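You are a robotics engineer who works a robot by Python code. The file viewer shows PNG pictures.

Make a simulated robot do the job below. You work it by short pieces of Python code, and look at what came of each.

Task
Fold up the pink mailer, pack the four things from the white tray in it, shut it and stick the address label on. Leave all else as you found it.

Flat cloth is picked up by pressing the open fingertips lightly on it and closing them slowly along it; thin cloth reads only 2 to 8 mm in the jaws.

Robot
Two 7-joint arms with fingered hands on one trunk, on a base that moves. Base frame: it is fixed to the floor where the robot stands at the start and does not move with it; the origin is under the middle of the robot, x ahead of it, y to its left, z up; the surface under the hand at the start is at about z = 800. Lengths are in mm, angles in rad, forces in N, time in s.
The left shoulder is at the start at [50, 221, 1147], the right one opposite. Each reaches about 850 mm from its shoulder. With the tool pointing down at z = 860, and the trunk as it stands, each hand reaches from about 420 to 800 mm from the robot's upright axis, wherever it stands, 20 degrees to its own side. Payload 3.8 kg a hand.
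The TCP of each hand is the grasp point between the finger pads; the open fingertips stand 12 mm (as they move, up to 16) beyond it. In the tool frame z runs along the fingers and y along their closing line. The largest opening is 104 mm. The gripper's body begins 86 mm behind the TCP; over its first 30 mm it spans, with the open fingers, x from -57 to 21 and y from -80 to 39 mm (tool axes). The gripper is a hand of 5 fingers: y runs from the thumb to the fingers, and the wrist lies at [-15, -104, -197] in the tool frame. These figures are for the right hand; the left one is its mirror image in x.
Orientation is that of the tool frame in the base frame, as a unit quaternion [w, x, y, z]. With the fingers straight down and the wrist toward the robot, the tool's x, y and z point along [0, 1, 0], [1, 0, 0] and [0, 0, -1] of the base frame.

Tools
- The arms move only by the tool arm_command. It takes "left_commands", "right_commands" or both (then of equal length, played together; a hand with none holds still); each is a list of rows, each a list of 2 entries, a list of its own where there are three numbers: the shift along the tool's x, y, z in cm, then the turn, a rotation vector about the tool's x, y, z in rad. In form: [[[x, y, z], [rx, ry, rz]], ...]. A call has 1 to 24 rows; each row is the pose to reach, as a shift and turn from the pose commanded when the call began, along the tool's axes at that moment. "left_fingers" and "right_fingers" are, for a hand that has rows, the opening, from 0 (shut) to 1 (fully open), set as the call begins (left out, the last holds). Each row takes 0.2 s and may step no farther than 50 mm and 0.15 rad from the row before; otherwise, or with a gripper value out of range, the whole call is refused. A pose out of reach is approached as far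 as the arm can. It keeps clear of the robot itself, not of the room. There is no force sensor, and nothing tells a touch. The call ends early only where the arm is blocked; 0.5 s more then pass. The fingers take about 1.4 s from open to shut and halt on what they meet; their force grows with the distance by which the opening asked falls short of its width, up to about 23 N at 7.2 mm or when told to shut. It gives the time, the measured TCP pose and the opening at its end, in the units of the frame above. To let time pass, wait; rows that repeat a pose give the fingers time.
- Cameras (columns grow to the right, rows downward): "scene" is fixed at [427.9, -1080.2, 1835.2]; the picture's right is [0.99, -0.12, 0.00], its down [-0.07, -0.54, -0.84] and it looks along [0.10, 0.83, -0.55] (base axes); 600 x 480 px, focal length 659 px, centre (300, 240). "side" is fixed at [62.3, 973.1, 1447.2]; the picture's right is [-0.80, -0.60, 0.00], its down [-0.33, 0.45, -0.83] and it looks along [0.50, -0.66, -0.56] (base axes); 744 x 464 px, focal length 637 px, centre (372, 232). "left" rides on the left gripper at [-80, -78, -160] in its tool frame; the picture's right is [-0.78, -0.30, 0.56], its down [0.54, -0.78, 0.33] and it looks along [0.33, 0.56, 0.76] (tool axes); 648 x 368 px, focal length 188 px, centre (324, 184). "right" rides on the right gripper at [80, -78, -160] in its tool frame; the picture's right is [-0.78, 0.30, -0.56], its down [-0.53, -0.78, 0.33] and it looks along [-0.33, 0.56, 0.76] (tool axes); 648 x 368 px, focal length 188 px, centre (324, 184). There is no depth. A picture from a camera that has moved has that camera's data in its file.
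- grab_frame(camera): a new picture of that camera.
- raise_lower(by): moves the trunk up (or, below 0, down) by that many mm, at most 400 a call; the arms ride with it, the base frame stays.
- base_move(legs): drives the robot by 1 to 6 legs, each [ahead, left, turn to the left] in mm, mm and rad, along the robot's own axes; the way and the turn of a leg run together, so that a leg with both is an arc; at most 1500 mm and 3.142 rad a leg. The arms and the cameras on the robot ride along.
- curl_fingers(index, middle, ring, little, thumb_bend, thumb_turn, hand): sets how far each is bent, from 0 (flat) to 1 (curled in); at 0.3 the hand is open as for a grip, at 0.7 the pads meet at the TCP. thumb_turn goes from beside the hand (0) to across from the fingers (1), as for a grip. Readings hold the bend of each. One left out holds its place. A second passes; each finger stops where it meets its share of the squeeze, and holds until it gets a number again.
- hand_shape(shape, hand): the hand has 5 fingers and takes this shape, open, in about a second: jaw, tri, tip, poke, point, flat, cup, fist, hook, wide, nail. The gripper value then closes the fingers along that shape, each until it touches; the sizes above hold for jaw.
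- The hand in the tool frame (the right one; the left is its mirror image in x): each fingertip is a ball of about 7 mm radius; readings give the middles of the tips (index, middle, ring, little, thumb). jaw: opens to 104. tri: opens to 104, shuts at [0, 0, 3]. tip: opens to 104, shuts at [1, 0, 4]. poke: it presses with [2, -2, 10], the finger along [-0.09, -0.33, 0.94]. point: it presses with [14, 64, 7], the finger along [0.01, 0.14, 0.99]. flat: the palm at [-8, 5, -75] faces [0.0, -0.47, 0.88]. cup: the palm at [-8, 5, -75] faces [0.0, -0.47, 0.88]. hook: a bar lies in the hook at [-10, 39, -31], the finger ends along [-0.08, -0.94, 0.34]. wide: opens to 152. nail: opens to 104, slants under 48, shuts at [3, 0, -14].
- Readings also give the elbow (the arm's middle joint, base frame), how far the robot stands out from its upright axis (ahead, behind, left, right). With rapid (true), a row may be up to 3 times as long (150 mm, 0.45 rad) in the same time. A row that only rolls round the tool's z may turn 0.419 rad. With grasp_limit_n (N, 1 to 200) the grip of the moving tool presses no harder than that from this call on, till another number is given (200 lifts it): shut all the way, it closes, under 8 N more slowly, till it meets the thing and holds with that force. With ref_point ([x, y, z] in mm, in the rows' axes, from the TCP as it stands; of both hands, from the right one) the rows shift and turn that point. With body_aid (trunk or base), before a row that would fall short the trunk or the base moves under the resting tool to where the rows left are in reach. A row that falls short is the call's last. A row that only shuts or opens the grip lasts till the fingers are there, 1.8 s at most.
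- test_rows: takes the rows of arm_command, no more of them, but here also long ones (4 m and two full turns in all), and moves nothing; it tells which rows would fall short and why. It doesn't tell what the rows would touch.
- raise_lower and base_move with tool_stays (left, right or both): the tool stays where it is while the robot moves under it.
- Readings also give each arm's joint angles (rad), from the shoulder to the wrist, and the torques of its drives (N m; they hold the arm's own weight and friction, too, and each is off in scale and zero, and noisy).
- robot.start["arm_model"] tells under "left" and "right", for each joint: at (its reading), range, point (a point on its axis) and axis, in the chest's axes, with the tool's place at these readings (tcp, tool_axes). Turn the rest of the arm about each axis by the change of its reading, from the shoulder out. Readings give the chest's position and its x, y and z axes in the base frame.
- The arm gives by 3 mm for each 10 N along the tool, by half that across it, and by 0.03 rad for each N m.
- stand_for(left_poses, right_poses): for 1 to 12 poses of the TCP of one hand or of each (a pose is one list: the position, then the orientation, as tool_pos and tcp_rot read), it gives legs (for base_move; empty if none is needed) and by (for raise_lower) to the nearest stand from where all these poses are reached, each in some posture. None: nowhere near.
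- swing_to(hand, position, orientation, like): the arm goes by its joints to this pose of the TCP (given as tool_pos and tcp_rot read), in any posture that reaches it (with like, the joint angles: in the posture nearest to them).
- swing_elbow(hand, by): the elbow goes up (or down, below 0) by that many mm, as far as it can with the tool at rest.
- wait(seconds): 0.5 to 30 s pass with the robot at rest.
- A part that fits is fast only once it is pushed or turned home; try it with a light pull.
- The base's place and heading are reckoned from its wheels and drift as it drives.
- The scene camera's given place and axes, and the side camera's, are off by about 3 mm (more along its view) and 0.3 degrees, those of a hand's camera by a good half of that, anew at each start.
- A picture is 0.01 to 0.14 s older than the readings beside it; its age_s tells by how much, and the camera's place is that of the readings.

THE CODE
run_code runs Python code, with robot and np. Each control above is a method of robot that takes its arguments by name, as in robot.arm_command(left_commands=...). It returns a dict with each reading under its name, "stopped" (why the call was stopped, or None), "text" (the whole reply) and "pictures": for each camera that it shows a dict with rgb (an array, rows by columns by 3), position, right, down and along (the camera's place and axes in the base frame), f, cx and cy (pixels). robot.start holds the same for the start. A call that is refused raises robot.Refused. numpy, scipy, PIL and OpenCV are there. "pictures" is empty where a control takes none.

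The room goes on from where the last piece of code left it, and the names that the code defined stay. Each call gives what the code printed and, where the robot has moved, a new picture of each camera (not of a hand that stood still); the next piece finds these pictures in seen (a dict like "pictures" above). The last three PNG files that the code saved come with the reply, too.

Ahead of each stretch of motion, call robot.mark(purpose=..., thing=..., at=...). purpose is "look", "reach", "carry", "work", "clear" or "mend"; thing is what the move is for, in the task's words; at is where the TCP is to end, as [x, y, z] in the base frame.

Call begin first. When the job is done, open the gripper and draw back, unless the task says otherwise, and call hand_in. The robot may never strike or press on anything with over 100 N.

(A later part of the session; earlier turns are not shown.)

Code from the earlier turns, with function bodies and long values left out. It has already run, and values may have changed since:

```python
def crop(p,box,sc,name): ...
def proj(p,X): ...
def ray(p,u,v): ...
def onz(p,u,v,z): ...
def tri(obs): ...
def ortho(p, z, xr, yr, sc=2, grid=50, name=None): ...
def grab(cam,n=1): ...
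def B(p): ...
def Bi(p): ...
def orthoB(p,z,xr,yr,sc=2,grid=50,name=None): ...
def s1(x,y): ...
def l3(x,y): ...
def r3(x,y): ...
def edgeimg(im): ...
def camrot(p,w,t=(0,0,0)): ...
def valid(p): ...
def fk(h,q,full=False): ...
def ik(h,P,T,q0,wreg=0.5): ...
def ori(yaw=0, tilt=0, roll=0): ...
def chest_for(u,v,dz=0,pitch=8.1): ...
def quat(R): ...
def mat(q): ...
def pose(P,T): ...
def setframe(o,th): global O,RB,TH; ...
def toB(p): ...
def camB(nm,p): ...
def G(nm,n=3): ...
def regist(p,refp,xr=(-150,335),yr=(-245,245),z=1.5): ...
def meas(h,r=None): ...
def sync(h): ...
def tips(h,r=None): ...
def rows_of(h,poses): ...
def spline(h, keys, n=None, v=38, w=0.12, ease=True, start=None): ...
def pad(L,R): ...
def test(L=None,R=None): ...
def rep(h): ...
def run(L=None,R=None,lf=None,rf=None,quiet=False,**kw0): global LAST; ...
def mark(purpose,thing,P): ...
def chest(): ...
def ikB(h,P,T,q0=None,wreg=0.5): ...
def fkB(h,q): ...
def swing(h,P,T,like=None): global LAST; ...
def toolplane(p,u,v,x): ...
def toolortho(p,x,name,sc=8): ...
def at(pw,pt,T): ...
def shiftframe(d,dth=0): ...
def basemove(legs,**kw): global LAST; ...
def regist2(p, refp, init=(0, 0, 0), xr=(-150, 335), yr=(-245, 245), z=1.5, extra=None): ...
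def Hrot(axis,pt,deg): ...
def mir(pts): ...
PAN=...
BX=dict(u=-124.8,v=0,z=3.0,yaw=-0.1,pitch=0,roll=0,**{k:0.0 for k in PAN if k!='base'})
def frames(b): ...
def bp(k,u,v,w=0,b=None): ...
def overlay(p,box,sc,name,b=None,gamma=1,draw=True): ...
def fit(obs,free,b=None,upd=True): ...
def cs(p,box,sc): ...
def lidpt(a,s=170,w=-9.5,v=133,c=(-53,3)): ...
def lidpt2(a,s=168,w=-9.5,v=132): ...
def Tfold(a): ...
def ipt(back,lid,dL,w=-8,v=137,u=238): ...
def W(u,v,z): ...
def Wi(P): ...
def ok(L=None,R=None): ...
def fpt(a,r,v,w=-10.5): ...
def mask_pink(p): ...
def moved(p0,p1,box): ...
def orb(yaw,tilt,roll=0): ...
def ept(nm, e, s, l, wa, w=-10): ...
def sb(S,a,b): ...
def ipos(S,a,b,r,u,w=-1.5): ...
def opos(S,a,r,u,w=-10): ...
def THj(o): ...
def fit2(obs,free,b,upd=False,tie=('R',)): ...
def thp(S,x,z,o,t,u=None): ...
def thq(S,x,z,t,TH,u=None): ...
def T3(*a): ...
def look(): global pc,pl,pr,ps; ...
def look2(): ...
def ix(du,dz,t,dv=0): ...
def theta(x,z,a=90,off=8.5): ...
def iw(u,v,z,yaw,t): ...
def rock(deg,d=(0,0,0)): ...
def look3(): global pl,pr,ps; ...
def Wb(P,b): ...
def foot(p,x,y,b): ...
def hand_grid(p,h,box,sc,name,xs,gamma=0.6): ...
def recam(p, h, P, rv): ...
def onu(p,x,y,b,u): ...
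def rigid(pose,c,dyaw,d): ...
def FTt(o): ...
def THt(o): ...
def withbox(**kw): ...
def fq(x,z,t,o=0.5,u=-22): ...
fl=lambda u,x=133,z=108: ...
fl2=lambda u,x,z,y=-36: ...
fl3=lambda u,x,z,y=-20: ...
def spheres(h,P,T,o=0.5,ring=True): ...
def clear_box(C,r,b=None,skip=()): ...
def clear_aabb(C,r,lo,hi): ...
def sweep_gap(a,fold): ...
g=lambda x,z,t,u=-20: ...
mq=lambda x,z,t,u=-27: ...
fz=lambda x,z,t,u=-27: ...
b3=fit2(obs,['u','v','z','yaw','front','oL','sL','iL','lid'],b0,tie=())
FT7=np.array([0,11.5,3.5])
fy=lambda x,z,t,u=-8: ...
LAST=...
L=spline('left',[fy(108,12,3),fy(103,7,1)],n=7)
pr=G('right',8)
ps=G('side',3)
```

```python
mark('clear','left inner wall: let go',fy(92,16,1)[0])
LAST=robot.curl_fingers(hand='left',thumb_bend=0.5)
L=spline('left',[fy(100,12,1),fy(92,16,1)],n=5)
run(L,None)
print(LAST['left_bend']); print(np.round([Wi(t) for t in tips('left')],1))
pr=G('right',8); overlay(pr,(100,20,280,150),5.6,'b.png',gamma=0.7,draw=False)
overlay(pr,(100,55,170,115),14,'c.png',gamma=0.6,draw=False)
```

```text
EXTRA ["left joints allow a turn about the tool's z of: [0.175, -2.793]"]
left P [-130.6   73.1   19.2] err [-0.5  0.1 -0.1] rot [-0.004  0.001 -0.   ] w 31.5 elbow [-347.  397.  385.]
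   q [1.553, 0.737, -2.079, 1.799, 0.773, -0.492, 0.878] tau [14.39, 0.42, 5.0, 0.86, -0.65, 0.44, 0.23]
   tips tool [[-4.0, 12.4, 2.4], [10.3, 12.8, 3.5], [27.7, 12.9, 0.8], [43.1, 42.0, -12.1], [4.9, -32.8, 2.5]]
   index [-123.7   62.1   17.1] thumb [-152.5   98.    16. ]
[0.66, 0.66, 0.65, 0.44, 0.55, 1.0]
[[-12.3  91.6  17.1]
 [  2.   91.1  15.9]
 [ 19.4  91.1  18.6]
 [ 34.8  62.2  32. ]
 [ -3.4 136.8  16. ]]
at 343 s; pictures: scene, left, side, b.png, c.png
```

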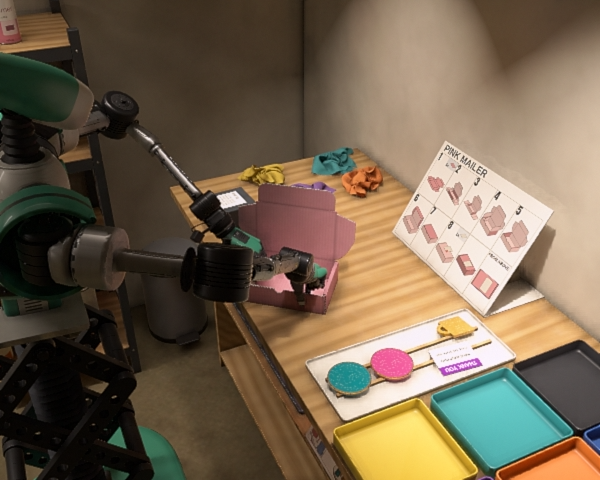

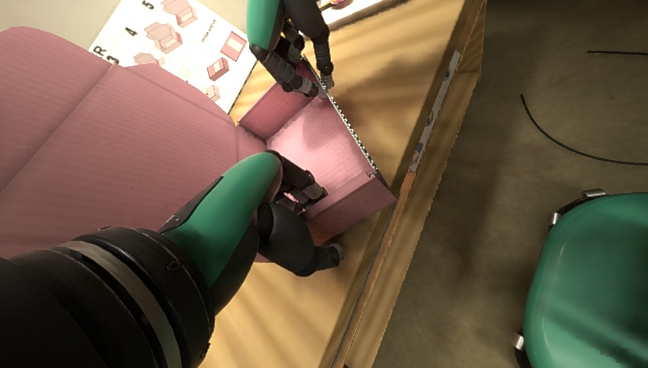

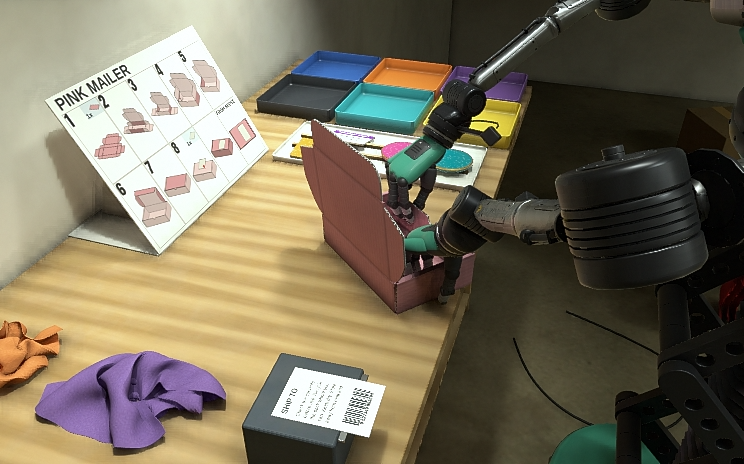

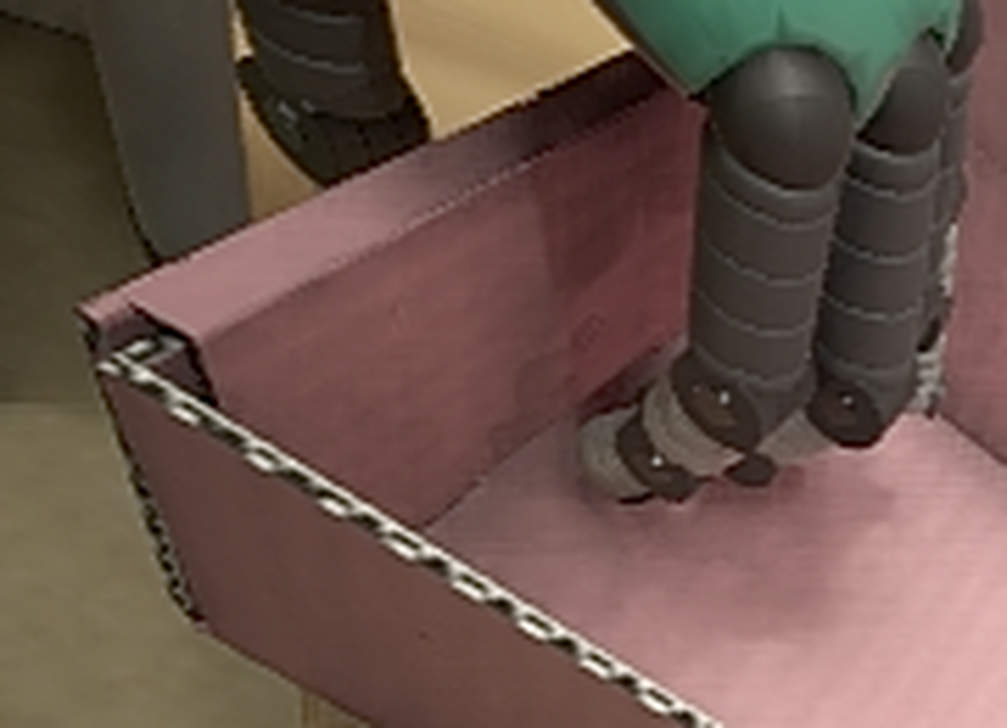

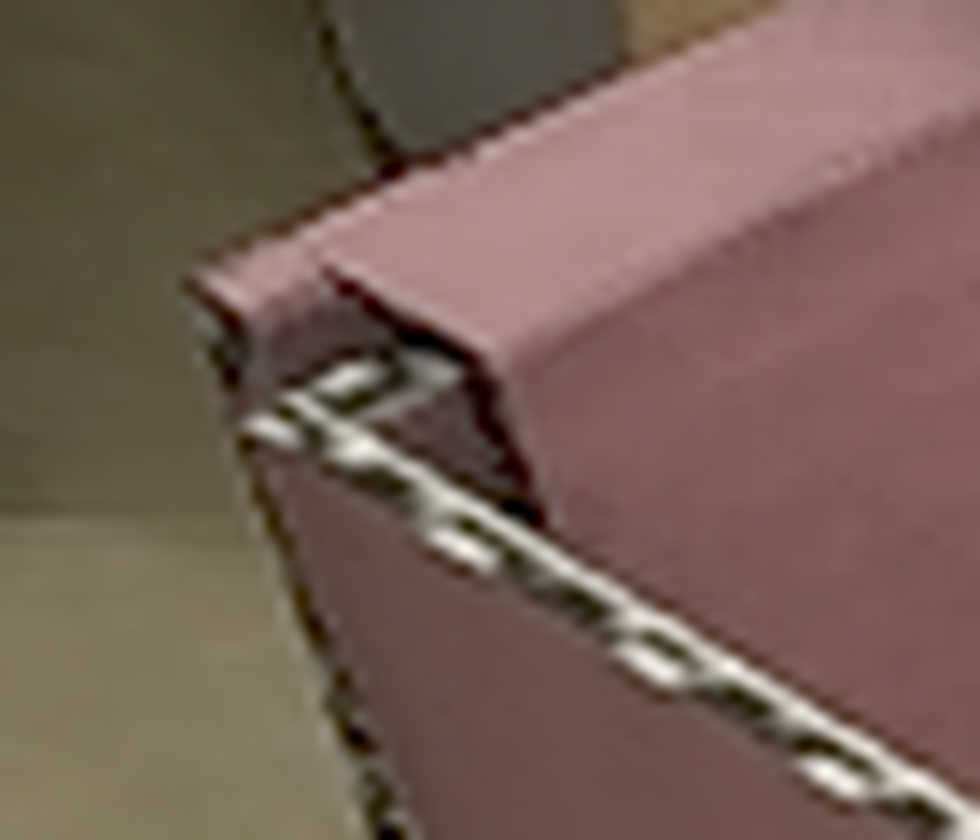

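```python
import inspect
BX['sL']=86;BX['iL']=94
ps=G('scene');pd=G('side');pl=G('left');pr=G('right')
for p,n in [(ps,'scene'),(pd,'side')]:
    print(n,proj(p,W(0,0,30)))
overlay(pd,(200,130,520,400),3.5,'a.png',draw=False)
overlay(pr,(0,0,648,368),2,'b.png',draw=False)
overlay(pl,(0,0,648,368),2,'c.png',draw=False)
print(PAN); print(FT7)
print(LAST['text'])
```

```text
scene [286.91996812 281.43731114]
side [394.97676476 247.74960905]
{'base': (None, None, None, [(-72, -116), (-72, 116), (72, 116), (72, -116)]), 'front': ('base', (0, 1, 0), (-72, 0, 0), [(-72, -113), (-72, 113), (-131, 113), (-131, 11), (-121, 0), (-131, -11), (-131, -113)]), 'back': ('base', (0, -1, 0), (72, 0, 0), [(72, -113), (72, 113), (131, 113), (131, -113)]), 'lid': ('back', (0, -1, 0), (131, 0, 0), [(131, -105), (131, 105), (270, 105), (270, -105)]), 'tuck': ('lid', (0, -1, 0), (270, 0, 0), [(270, -100), (270, 100), (308, 100), (319, 95), (323, 85), (323, -85), (319, -95), (308, -100)]), 'eFL': ('front', (1, 0, 0), (0, 113, 0), [(-75, 113), (-75, 176), (-79, 180), (-113, 180), (-126, 157), (-129, 113)]), 'eBL': ('back', (1, 0, 0), (0, 113, 0), [(75, 113), (75, 176), (79, 180), (113, 180), (126, 157), (129, 113)]), 'dL': ('lid', (1, 0, 0), (0, 105, 0), [(133, 105), (137, 118), (147, 130), (165, 141), (193, 155), (247, 155), (262, 105)]), 'oL': ('base', (1, 0, 0), (0, 116, 0), [(-73, 116), (-73, 176), (73, 176), (73, 116)]), 'sL': ('oL', (1, 0, 0), (0, 176, 0), [(-70, 176), (-70, 182), (70, 182), (70, 176)]), 'iL': ('sL', (1, 0, 0), (0, 182, 0), [(-70, 182), (-66, 240), (-51, 240), (-50, 242), (-26, 242), (-25, 240), (25, 240), (26, 242), (50, 242), (51, 240), (66, 240), (70, 182)]), 'eFR': ('front', (-1, 0, 0), (0, -113, 0), [(-75, -113), (-75, -176), (-79, -180), (-113, -180), (-126, -157), (-129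, -113)]), 'eBR': ('back', (-1, 0, 0), (0, -113, 0), [(75, -113), (75, -176), (79, -180), (113, -180), (126, -157), (129, -113)]), 'dR': ('lid', (-1, 0, 0), (0, -105, 0), [(133, -105), (137, -118), (147, -130), (165, -141), (193, -155), (247, -155), (262, -105)]), 'oR': ('base', (-1, 0, 0), (0, -116, 0), [(-73, -116), (-73, -176), (73, -176), (73, -116)]), 'sR': ('oR', (-1, 0, 0), (0, -176, 0), [(-70, -176), (-70, -182), (70, -182), (70, -176)]), 'iR': ('sR', (-1, 0, 0), (0, -182, 0), [(-70, -182), (-66, -240), (-51, -240), (-50, -242), (-26, -242), (-25, -240), (25, -240), (26, -242), (50, -242), (51, -240), (66, -240), (70, -182)])}
[ 0.  11.5  3.5]
time_s: 342.8
left_tool_pos: [452.8, 290.4, 819.2]
left_tcp_rot: [0.009, 0.83, 0.557, 0.004]
left_gripper_width: 31.5
left_shape: fingers
left_bend: [0.66, 0.66, 0.65, 0.44, 0.55, 1.0]
left_fingertips: [[-4.0, 12.4, 2.4], [10.3, 12.8, 3.5], [27.7, 12.9, 0.8], [43.1, 42.0, -12.1], [4.9, -32.8, 2.5]]
left_joint angles: [1.553, 0.737, -2.079, 1.799, 0.773, -0.492, 0.878]
left_joint torques: [14.39, 0.42, 5.0, 0.86, -0.65, 0.44, 0.23]
left_elbow: [147.7, 532.3, 1185.1]
right_tool_pos: [580.3, 169.5, 836.4]
right_tcp_rot: [0.005, 0.191, 0.981, 0.019]
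right_gripper_width: 0.0
right_shape: tri
right_bend: [0.71, 0.71, 1.0, 1.0, 0.69, 1.0]
right_fingertips: [[7.3, 3.8, 3.3], [-7.3, 3.6, 3.3], [-24.7, -4.2, -64.9], [-38.0, -6.0, -70.9], [-0.3, -8.4, 1.9]]
right_joint angles: [1.585, 0.599, -2.059, 1.419, 1.684, -0.367, -0.113]
right_joint torques: [16.45, 0.9, 7.46, -0.72, 0.03, 0.32, 0.12]
right_elbow: [406.1, -183.0, 1194.1]
left joints allow a turn about the tool's z of: [0.175, -2.793]
trunk travel left (down, up): [-296.0, 160.0]
robot x, y, heading: [21.1, 75.5, 0.315]
stands out: [621.0, 371.0, 475.0, 443.0]
chest position: [11.9, 69.6, 1224.5]
chest axes: [[0.9488, 0.3081, -0.0696], [-0.3088, 0.9511, -0.0001], [0.0662, 0.0217, 0.9976]]
at 343 s; pictures: a.png, b.png, c.png
```

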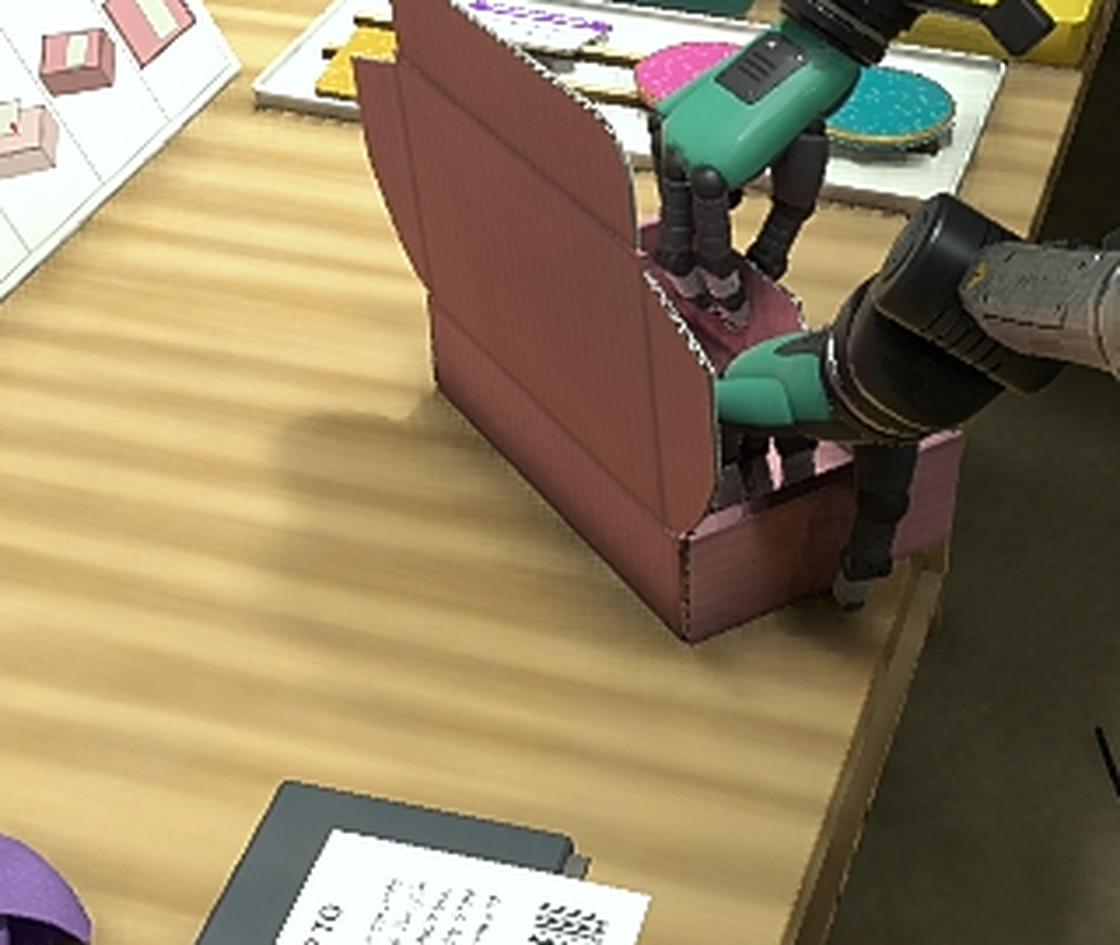

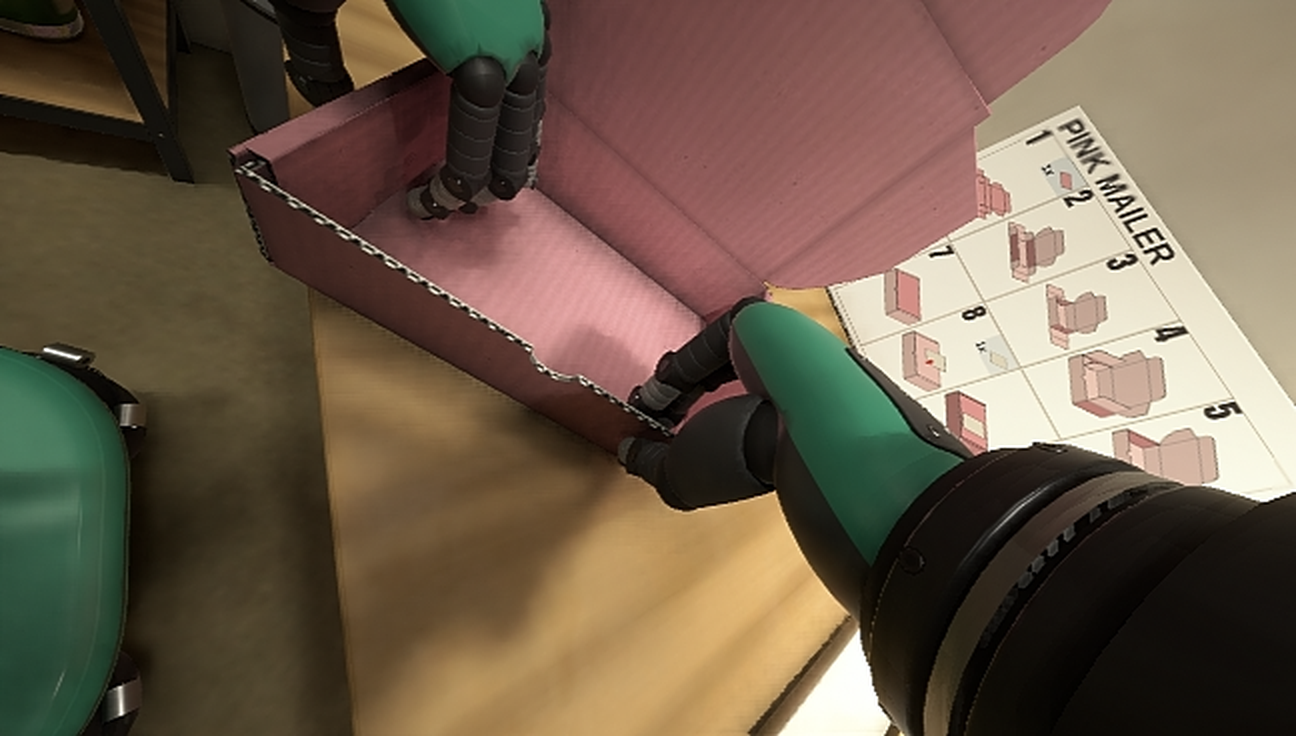

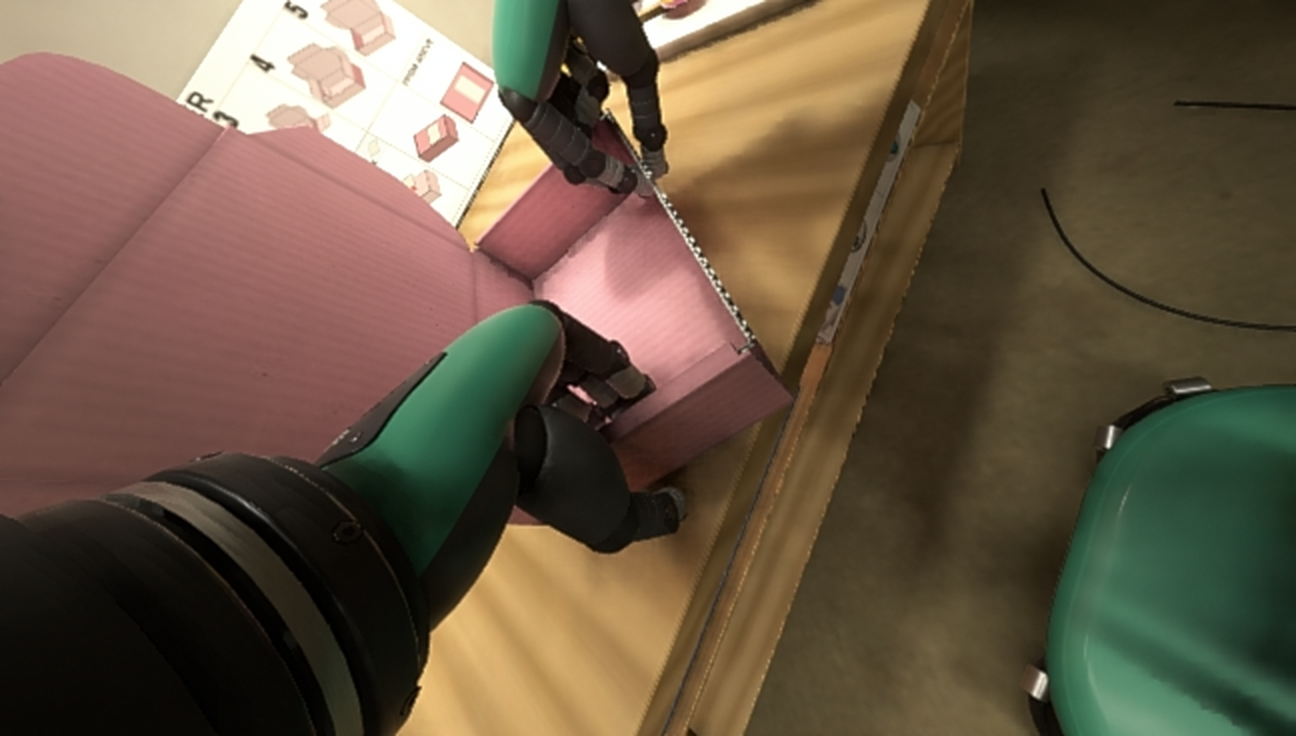

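```python
overlay(pr,(100,20,280,140),7,'a.png',draw=False,gamma=0.7)
overlay(pl,(300,140,420,260),8,'b.png',draw=False,gamma=0.7)
overlay(pr,(400,40,648,260),5,'c.png',draw=False)
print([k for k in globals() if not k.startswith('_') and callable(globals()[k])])
```

```text
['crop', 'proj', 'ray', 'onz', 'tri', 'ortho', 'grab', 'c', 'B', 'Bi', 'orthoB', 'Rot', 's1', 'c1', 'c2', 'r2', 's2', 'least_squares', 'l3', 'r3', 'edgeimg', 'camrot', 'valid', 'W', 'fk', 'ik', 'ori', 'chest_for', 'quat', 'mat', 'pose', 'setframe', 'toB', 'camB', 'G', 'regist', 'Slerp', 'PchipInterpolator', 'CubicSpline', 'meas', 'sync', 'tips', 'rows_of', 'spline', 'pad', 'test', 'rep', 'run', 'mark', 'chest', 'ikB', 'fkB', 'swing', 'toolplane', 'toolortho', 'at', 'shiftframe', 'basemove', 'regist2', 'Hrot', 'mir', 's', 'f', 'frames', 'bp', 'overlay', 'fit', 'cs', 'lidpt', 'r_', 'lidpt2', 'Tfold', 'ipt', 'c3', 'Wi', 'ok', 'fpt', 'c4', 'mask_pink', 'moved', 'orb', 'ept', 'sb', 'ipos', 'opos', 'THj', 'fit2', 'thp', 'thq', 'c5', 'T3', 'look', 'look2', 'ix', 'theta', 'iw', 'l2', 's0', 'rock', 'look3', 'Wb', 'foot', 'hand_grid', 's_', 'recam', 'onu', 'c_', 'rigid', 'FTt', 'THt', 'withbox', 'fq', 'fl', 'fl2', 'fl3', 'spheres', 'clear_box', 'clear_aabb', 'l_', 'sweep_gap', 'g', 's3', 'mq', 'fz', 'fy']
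at 343 s; pictures: a.png, b.png, c.png
```

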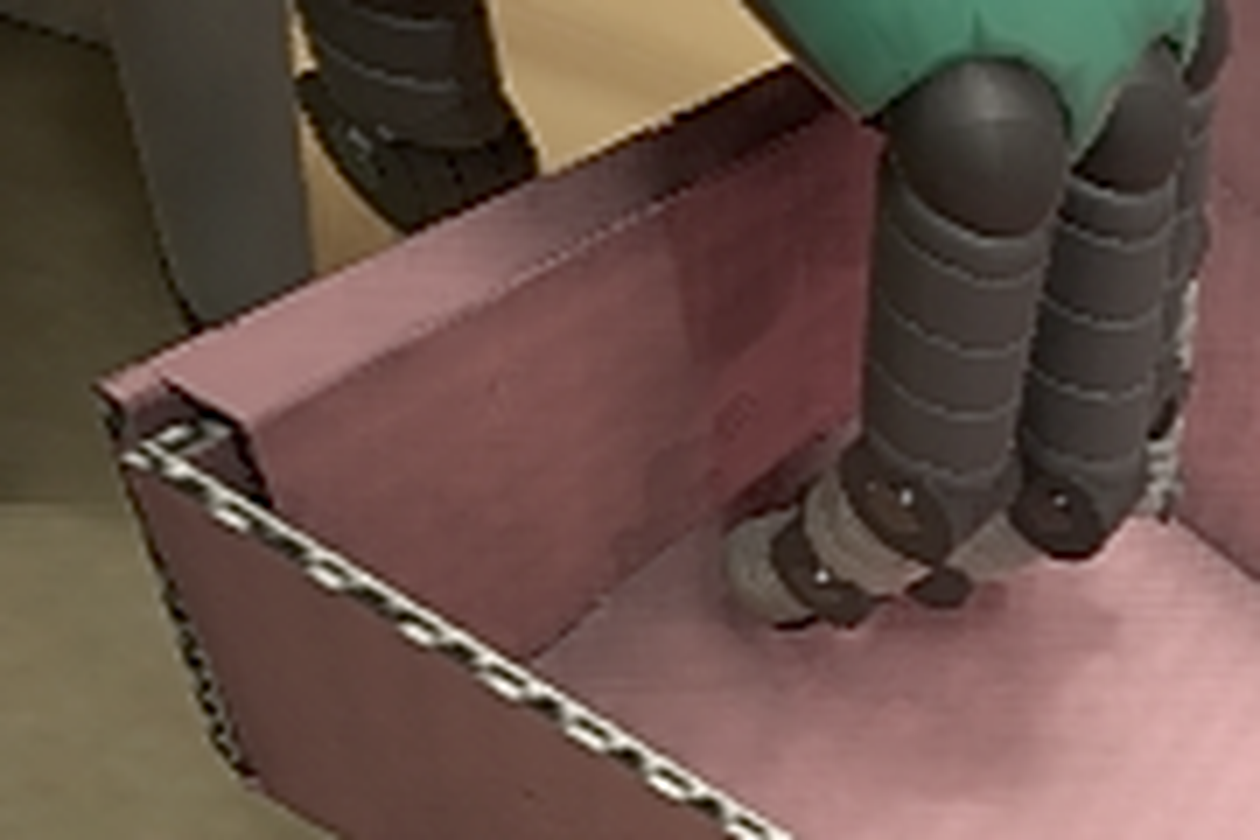

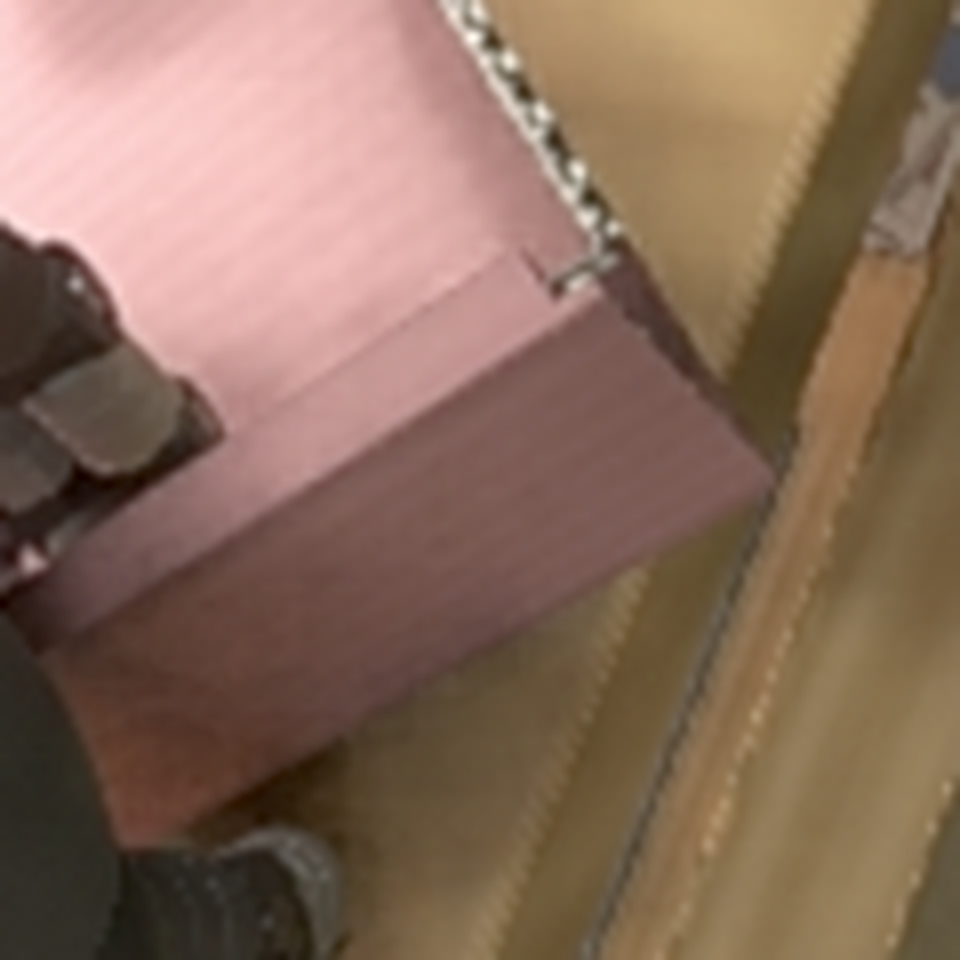

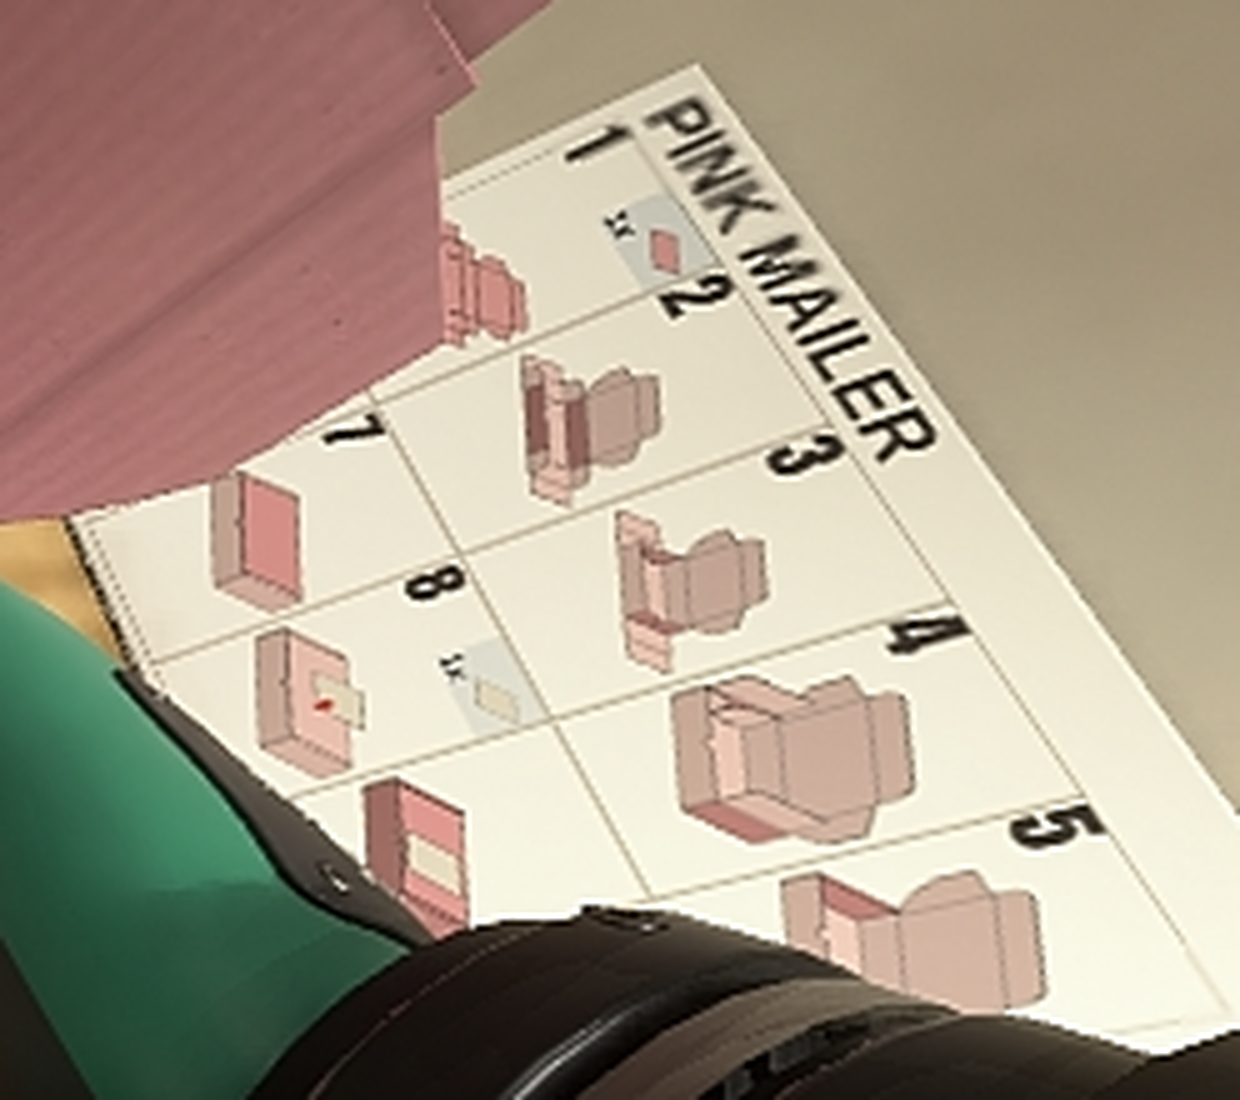

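```python
c=lambda x,y:(300+x/8,140+y/8)
for nm,(x,y) in dict(in1=(520,250),in2=(230,430),out1=(600,290),out2=(70,640)).items():
    print(nm,np.round(Wi(onz(pl,*c(x,y),64.5)),1)) if True else None
c=lambda x,y:(100+x/7,20+y/7)
for nm,(x,y) in dict(in1=(250,425),in2=(850,110),out1=(100,385),out2=(790,62)).items():
    print(nm,np.round(Wi(onz(pr,*c(x,y),64.5)),1))
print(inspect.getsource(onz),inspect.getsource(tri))
print(np.round(Wi(tri([(pl,300+520/8,140+250/8),(pr,100+250/7,20+425/7)])),1) if False else '')
print([np.round(Wi(t),1) for t in tips('left')])
```

```text
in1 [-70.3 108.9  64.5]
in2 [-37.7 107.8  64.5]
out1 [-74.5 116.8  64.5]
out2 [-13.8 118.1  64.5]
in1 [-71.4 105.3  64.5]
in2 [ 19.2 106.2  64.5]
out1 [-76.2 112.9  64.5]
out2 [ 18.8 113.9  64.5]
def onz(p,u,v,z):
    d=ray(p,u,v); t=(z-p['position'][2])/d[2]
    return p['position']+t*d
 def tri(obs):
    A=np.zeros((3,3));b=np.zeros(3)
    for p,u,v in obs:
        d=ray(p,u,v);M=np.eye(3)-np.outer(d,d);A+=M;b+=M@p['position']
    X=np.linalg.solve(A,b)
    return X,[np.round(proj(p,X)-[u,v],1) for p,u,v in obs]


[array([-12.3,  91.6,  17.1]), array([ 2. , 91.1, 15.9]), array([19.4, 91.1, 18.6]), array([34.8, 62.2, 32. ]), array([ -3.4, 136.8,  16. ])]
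at 343 s; pictures: none, as the robot has not moved
```

```python
def fy2(x,z,t=0,r=0,u=-8): return at(W(u,x,z),FT7,orb(-90,t,r))
L=spline('left',[fy2(92,50,1),fy2(97,78,0),fy2(108,80,0),fy2(110.5,74,0)],v=26)
L+=spline('left',[fy2(110.5,64,0)],n=3,ease=False,start=L[-1])
mark('work','left side wall top of the mailer',L[-1][0])
if ok(L): run(L)
print([np.round(Wi(t),1) for t in tips('left')], LAST['left_bend'])
pr=G('right');pl=G('left')
overlay(pr,(100,0,280,120),7,'a.png',draw=False,gamma=0.7)
overlay(pl,(280,120,440,280),6,'b.png',draw=False,gamma=0.7)
```

```text
EXTRA ["left joints allow a turn about the tool's z of: [0.175, -2.618]"]
left P [-143.6   83.6   72.4] err [ 0.7 -1.4  4.9] rot [-0.008 -0.002 -0.003] w 31.5 elbow [-362.  414.  422.]
   q [1.703, 0.826, -2.108, 1.944, 0.913, -0.55, 0.803] tau [9.85, -0.98, 2.83, 0.67, -0.04, -0.03, 0.2]
   tips tool [[-4.0, 12.4, 2.4], [11.0, 11.2, 2.1], [27.7, 12.9, 0.8], [43.1, 42.0, -12.1], [4.9, -32.8, 2.5]]
   index [-136.7   72.5   70.1] thumb [-165.4  108.5   69.7]
[array([-12.7, 108.2,  70.1]), array([  2.3, 109.4,  70.3]), array([ 19. , 107.6,  71.6]), array([34.4, 78.6, 84.6]), array([ -3.6, 153.4,  69.7])] [0.67, 0.69, 0.65, 0.44, 0.55, 1.0]
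at 345 s; pictures: scene, left, side, a.png, b.png
```

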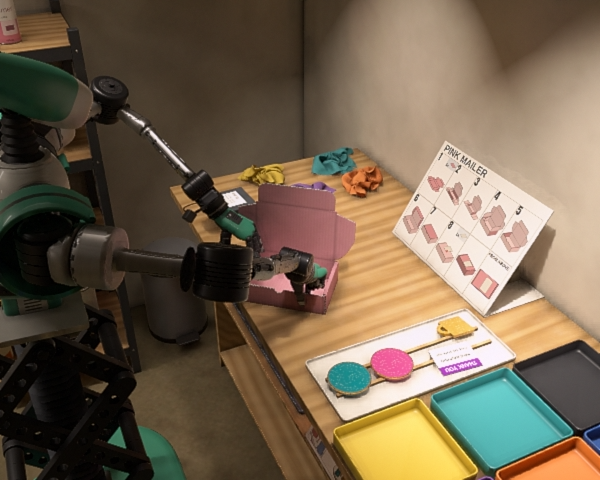

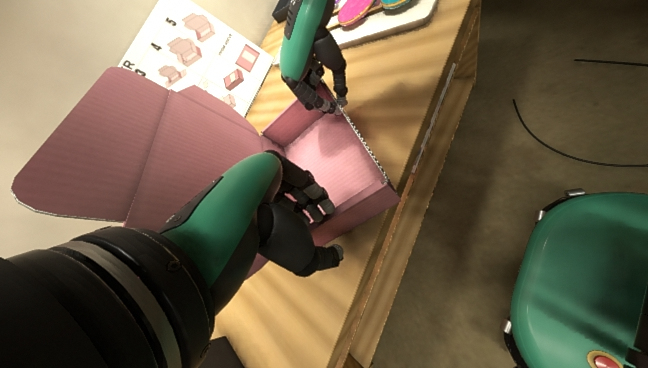

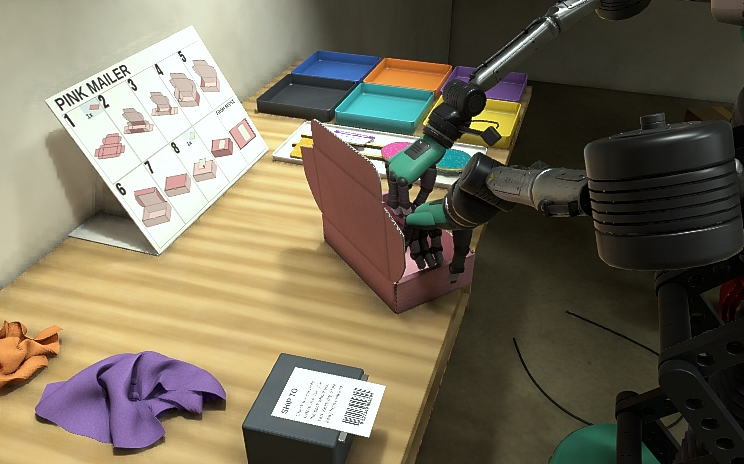

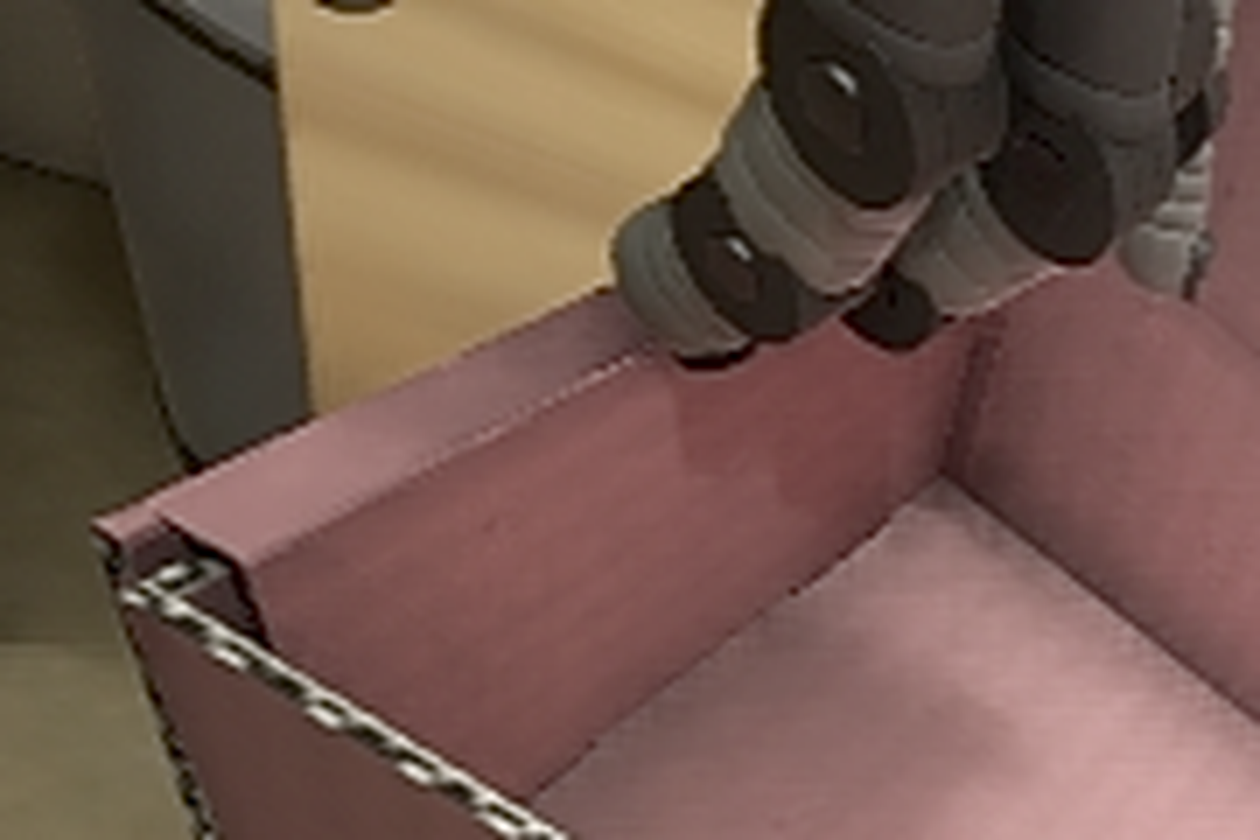

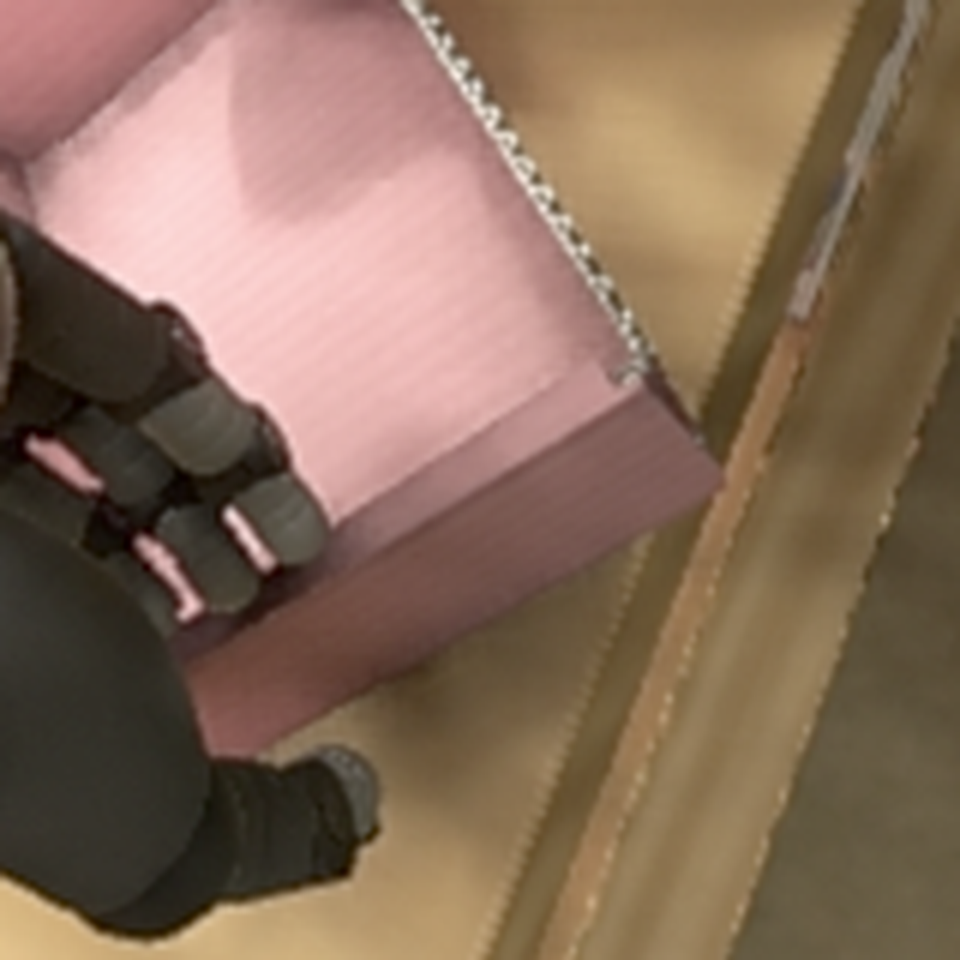

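```python
L=spline('left',[fy2(113,54,0)],n=4,ease=False)
run(L)
print([np.round(Wi(t),1) for t in tips('left')], LAST['left_bend'])
pr2=G('right');pl2=G('left')
overlay(pr2,(100,0,280,120),7,'a.png',draw=False,gamma=0.7)
overlay(pl2,(280,120,440,280),6,'b.png',draw=False,gamma=0.7)
```

```text
EXTRA ["left joints allow a turn about the tool's z of: [0.175, -2.618]"]
left P [-141.8   83.5   68.6] err [ 4.3 -3.1 11.1] rot [-0.014 -0.016 -0.006] w 33.3 elbow [-362.  415.  420.]
   q [1.71, 0.82, -2.126, 1.944, 0.876, -0.534, 0.836] tau [3.8, -0.46, -1.72, 0.89, 0.88, -1.17, -0.04]
   tips tool [[-4.2, 14.4, 3.7], [11.2, 6.9, -1.1], [27.7, 12.9, 0.8], [43.1, 42.0, -12.1], [4.9, -32.8, 2.5]]
   index [-133.5   70.9   65.2] thumb [-163.5  108.4   65.4]
[array([-11.9, 104.8,  65.2]), array([  3.6, 112.3,  69.8]), array([ 20. , 106.1,  68.1]), array([35.3, 77.2, 81.6]), array([ -2.5, 151.9,  65.4])] [0.65, 0.71, 0.66, 0.44, 0.55, 1.0]
at 346 s; pictures: scene, left, side, a.png, b.png
```

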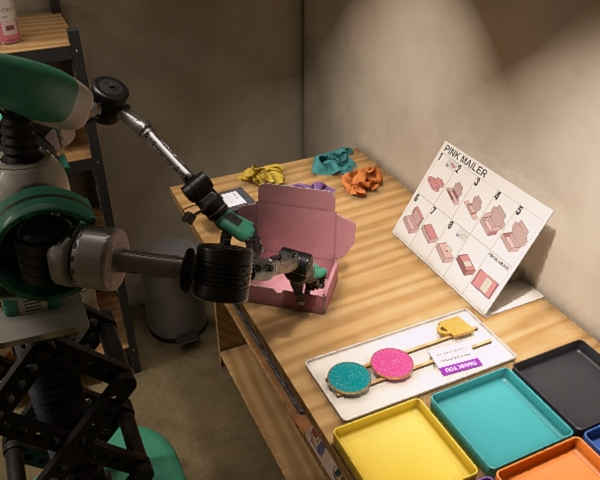

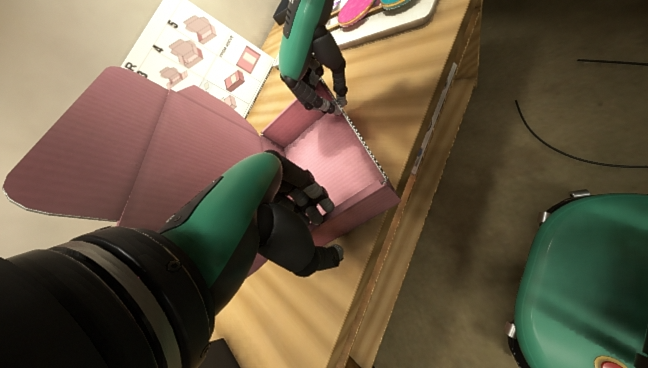

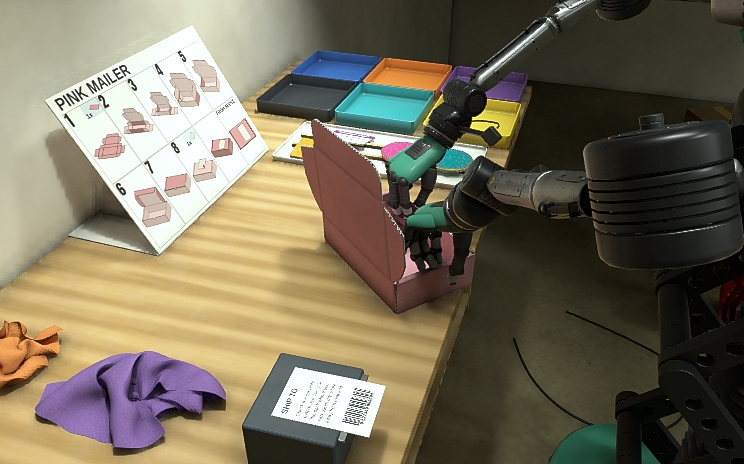

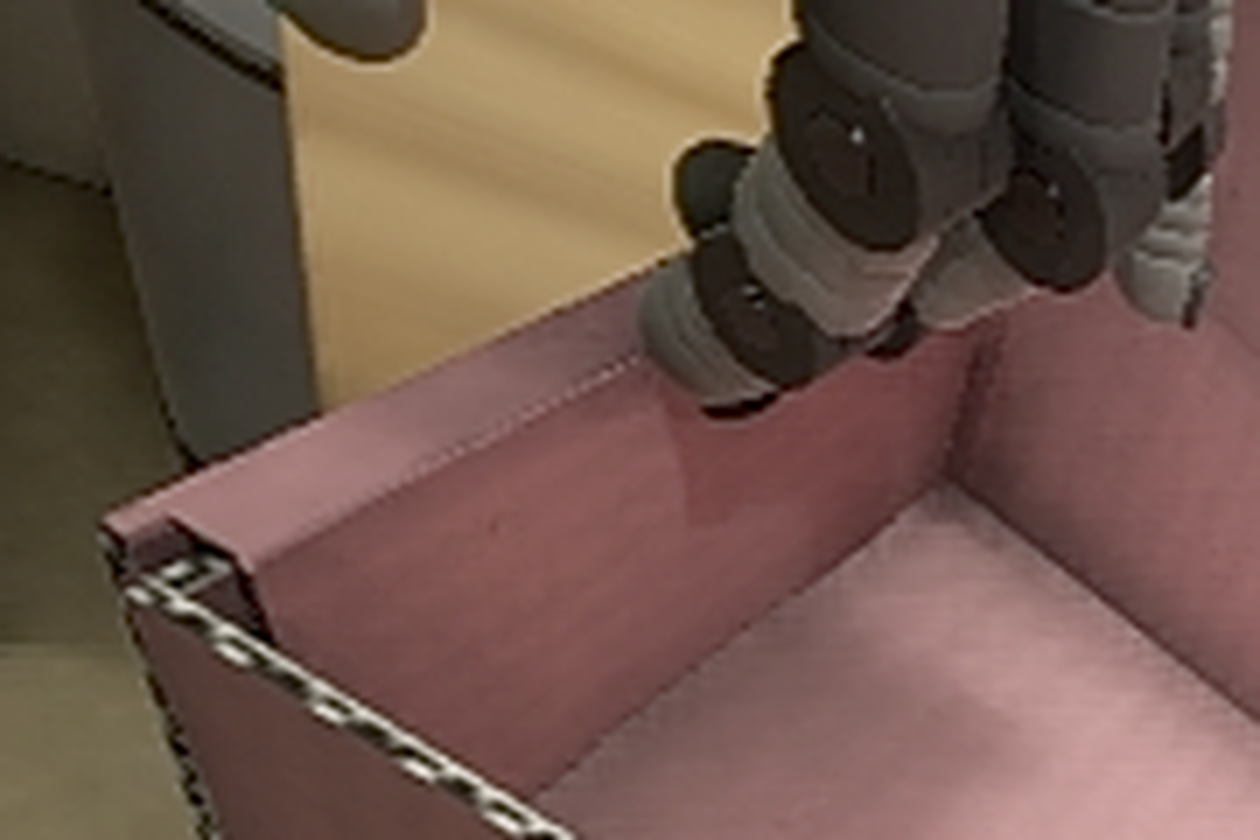

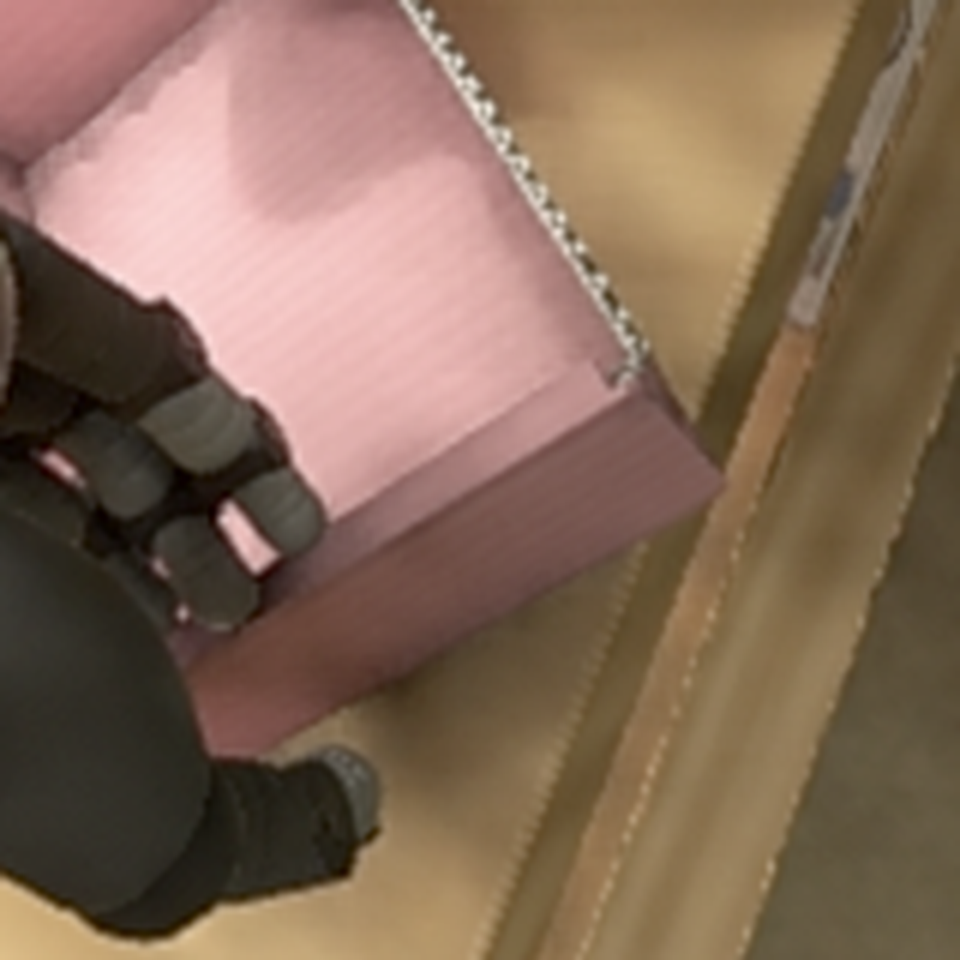

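```python
pl2=G('left',6);pr2=G('right',6)
overlay(pr2,(105,62,150,102),24,'a.png',draw=False,gamma=0.7)
overlay(pl2,(365,165,410,205),24,'b.png',draw=False,gamma=0.7)
overlay(pl2,(250,70,350,170),10,'c.png',draw=False,gamma=0.7)
```

```text
at 346 s; pictures: a.png, b.png, c.png
```

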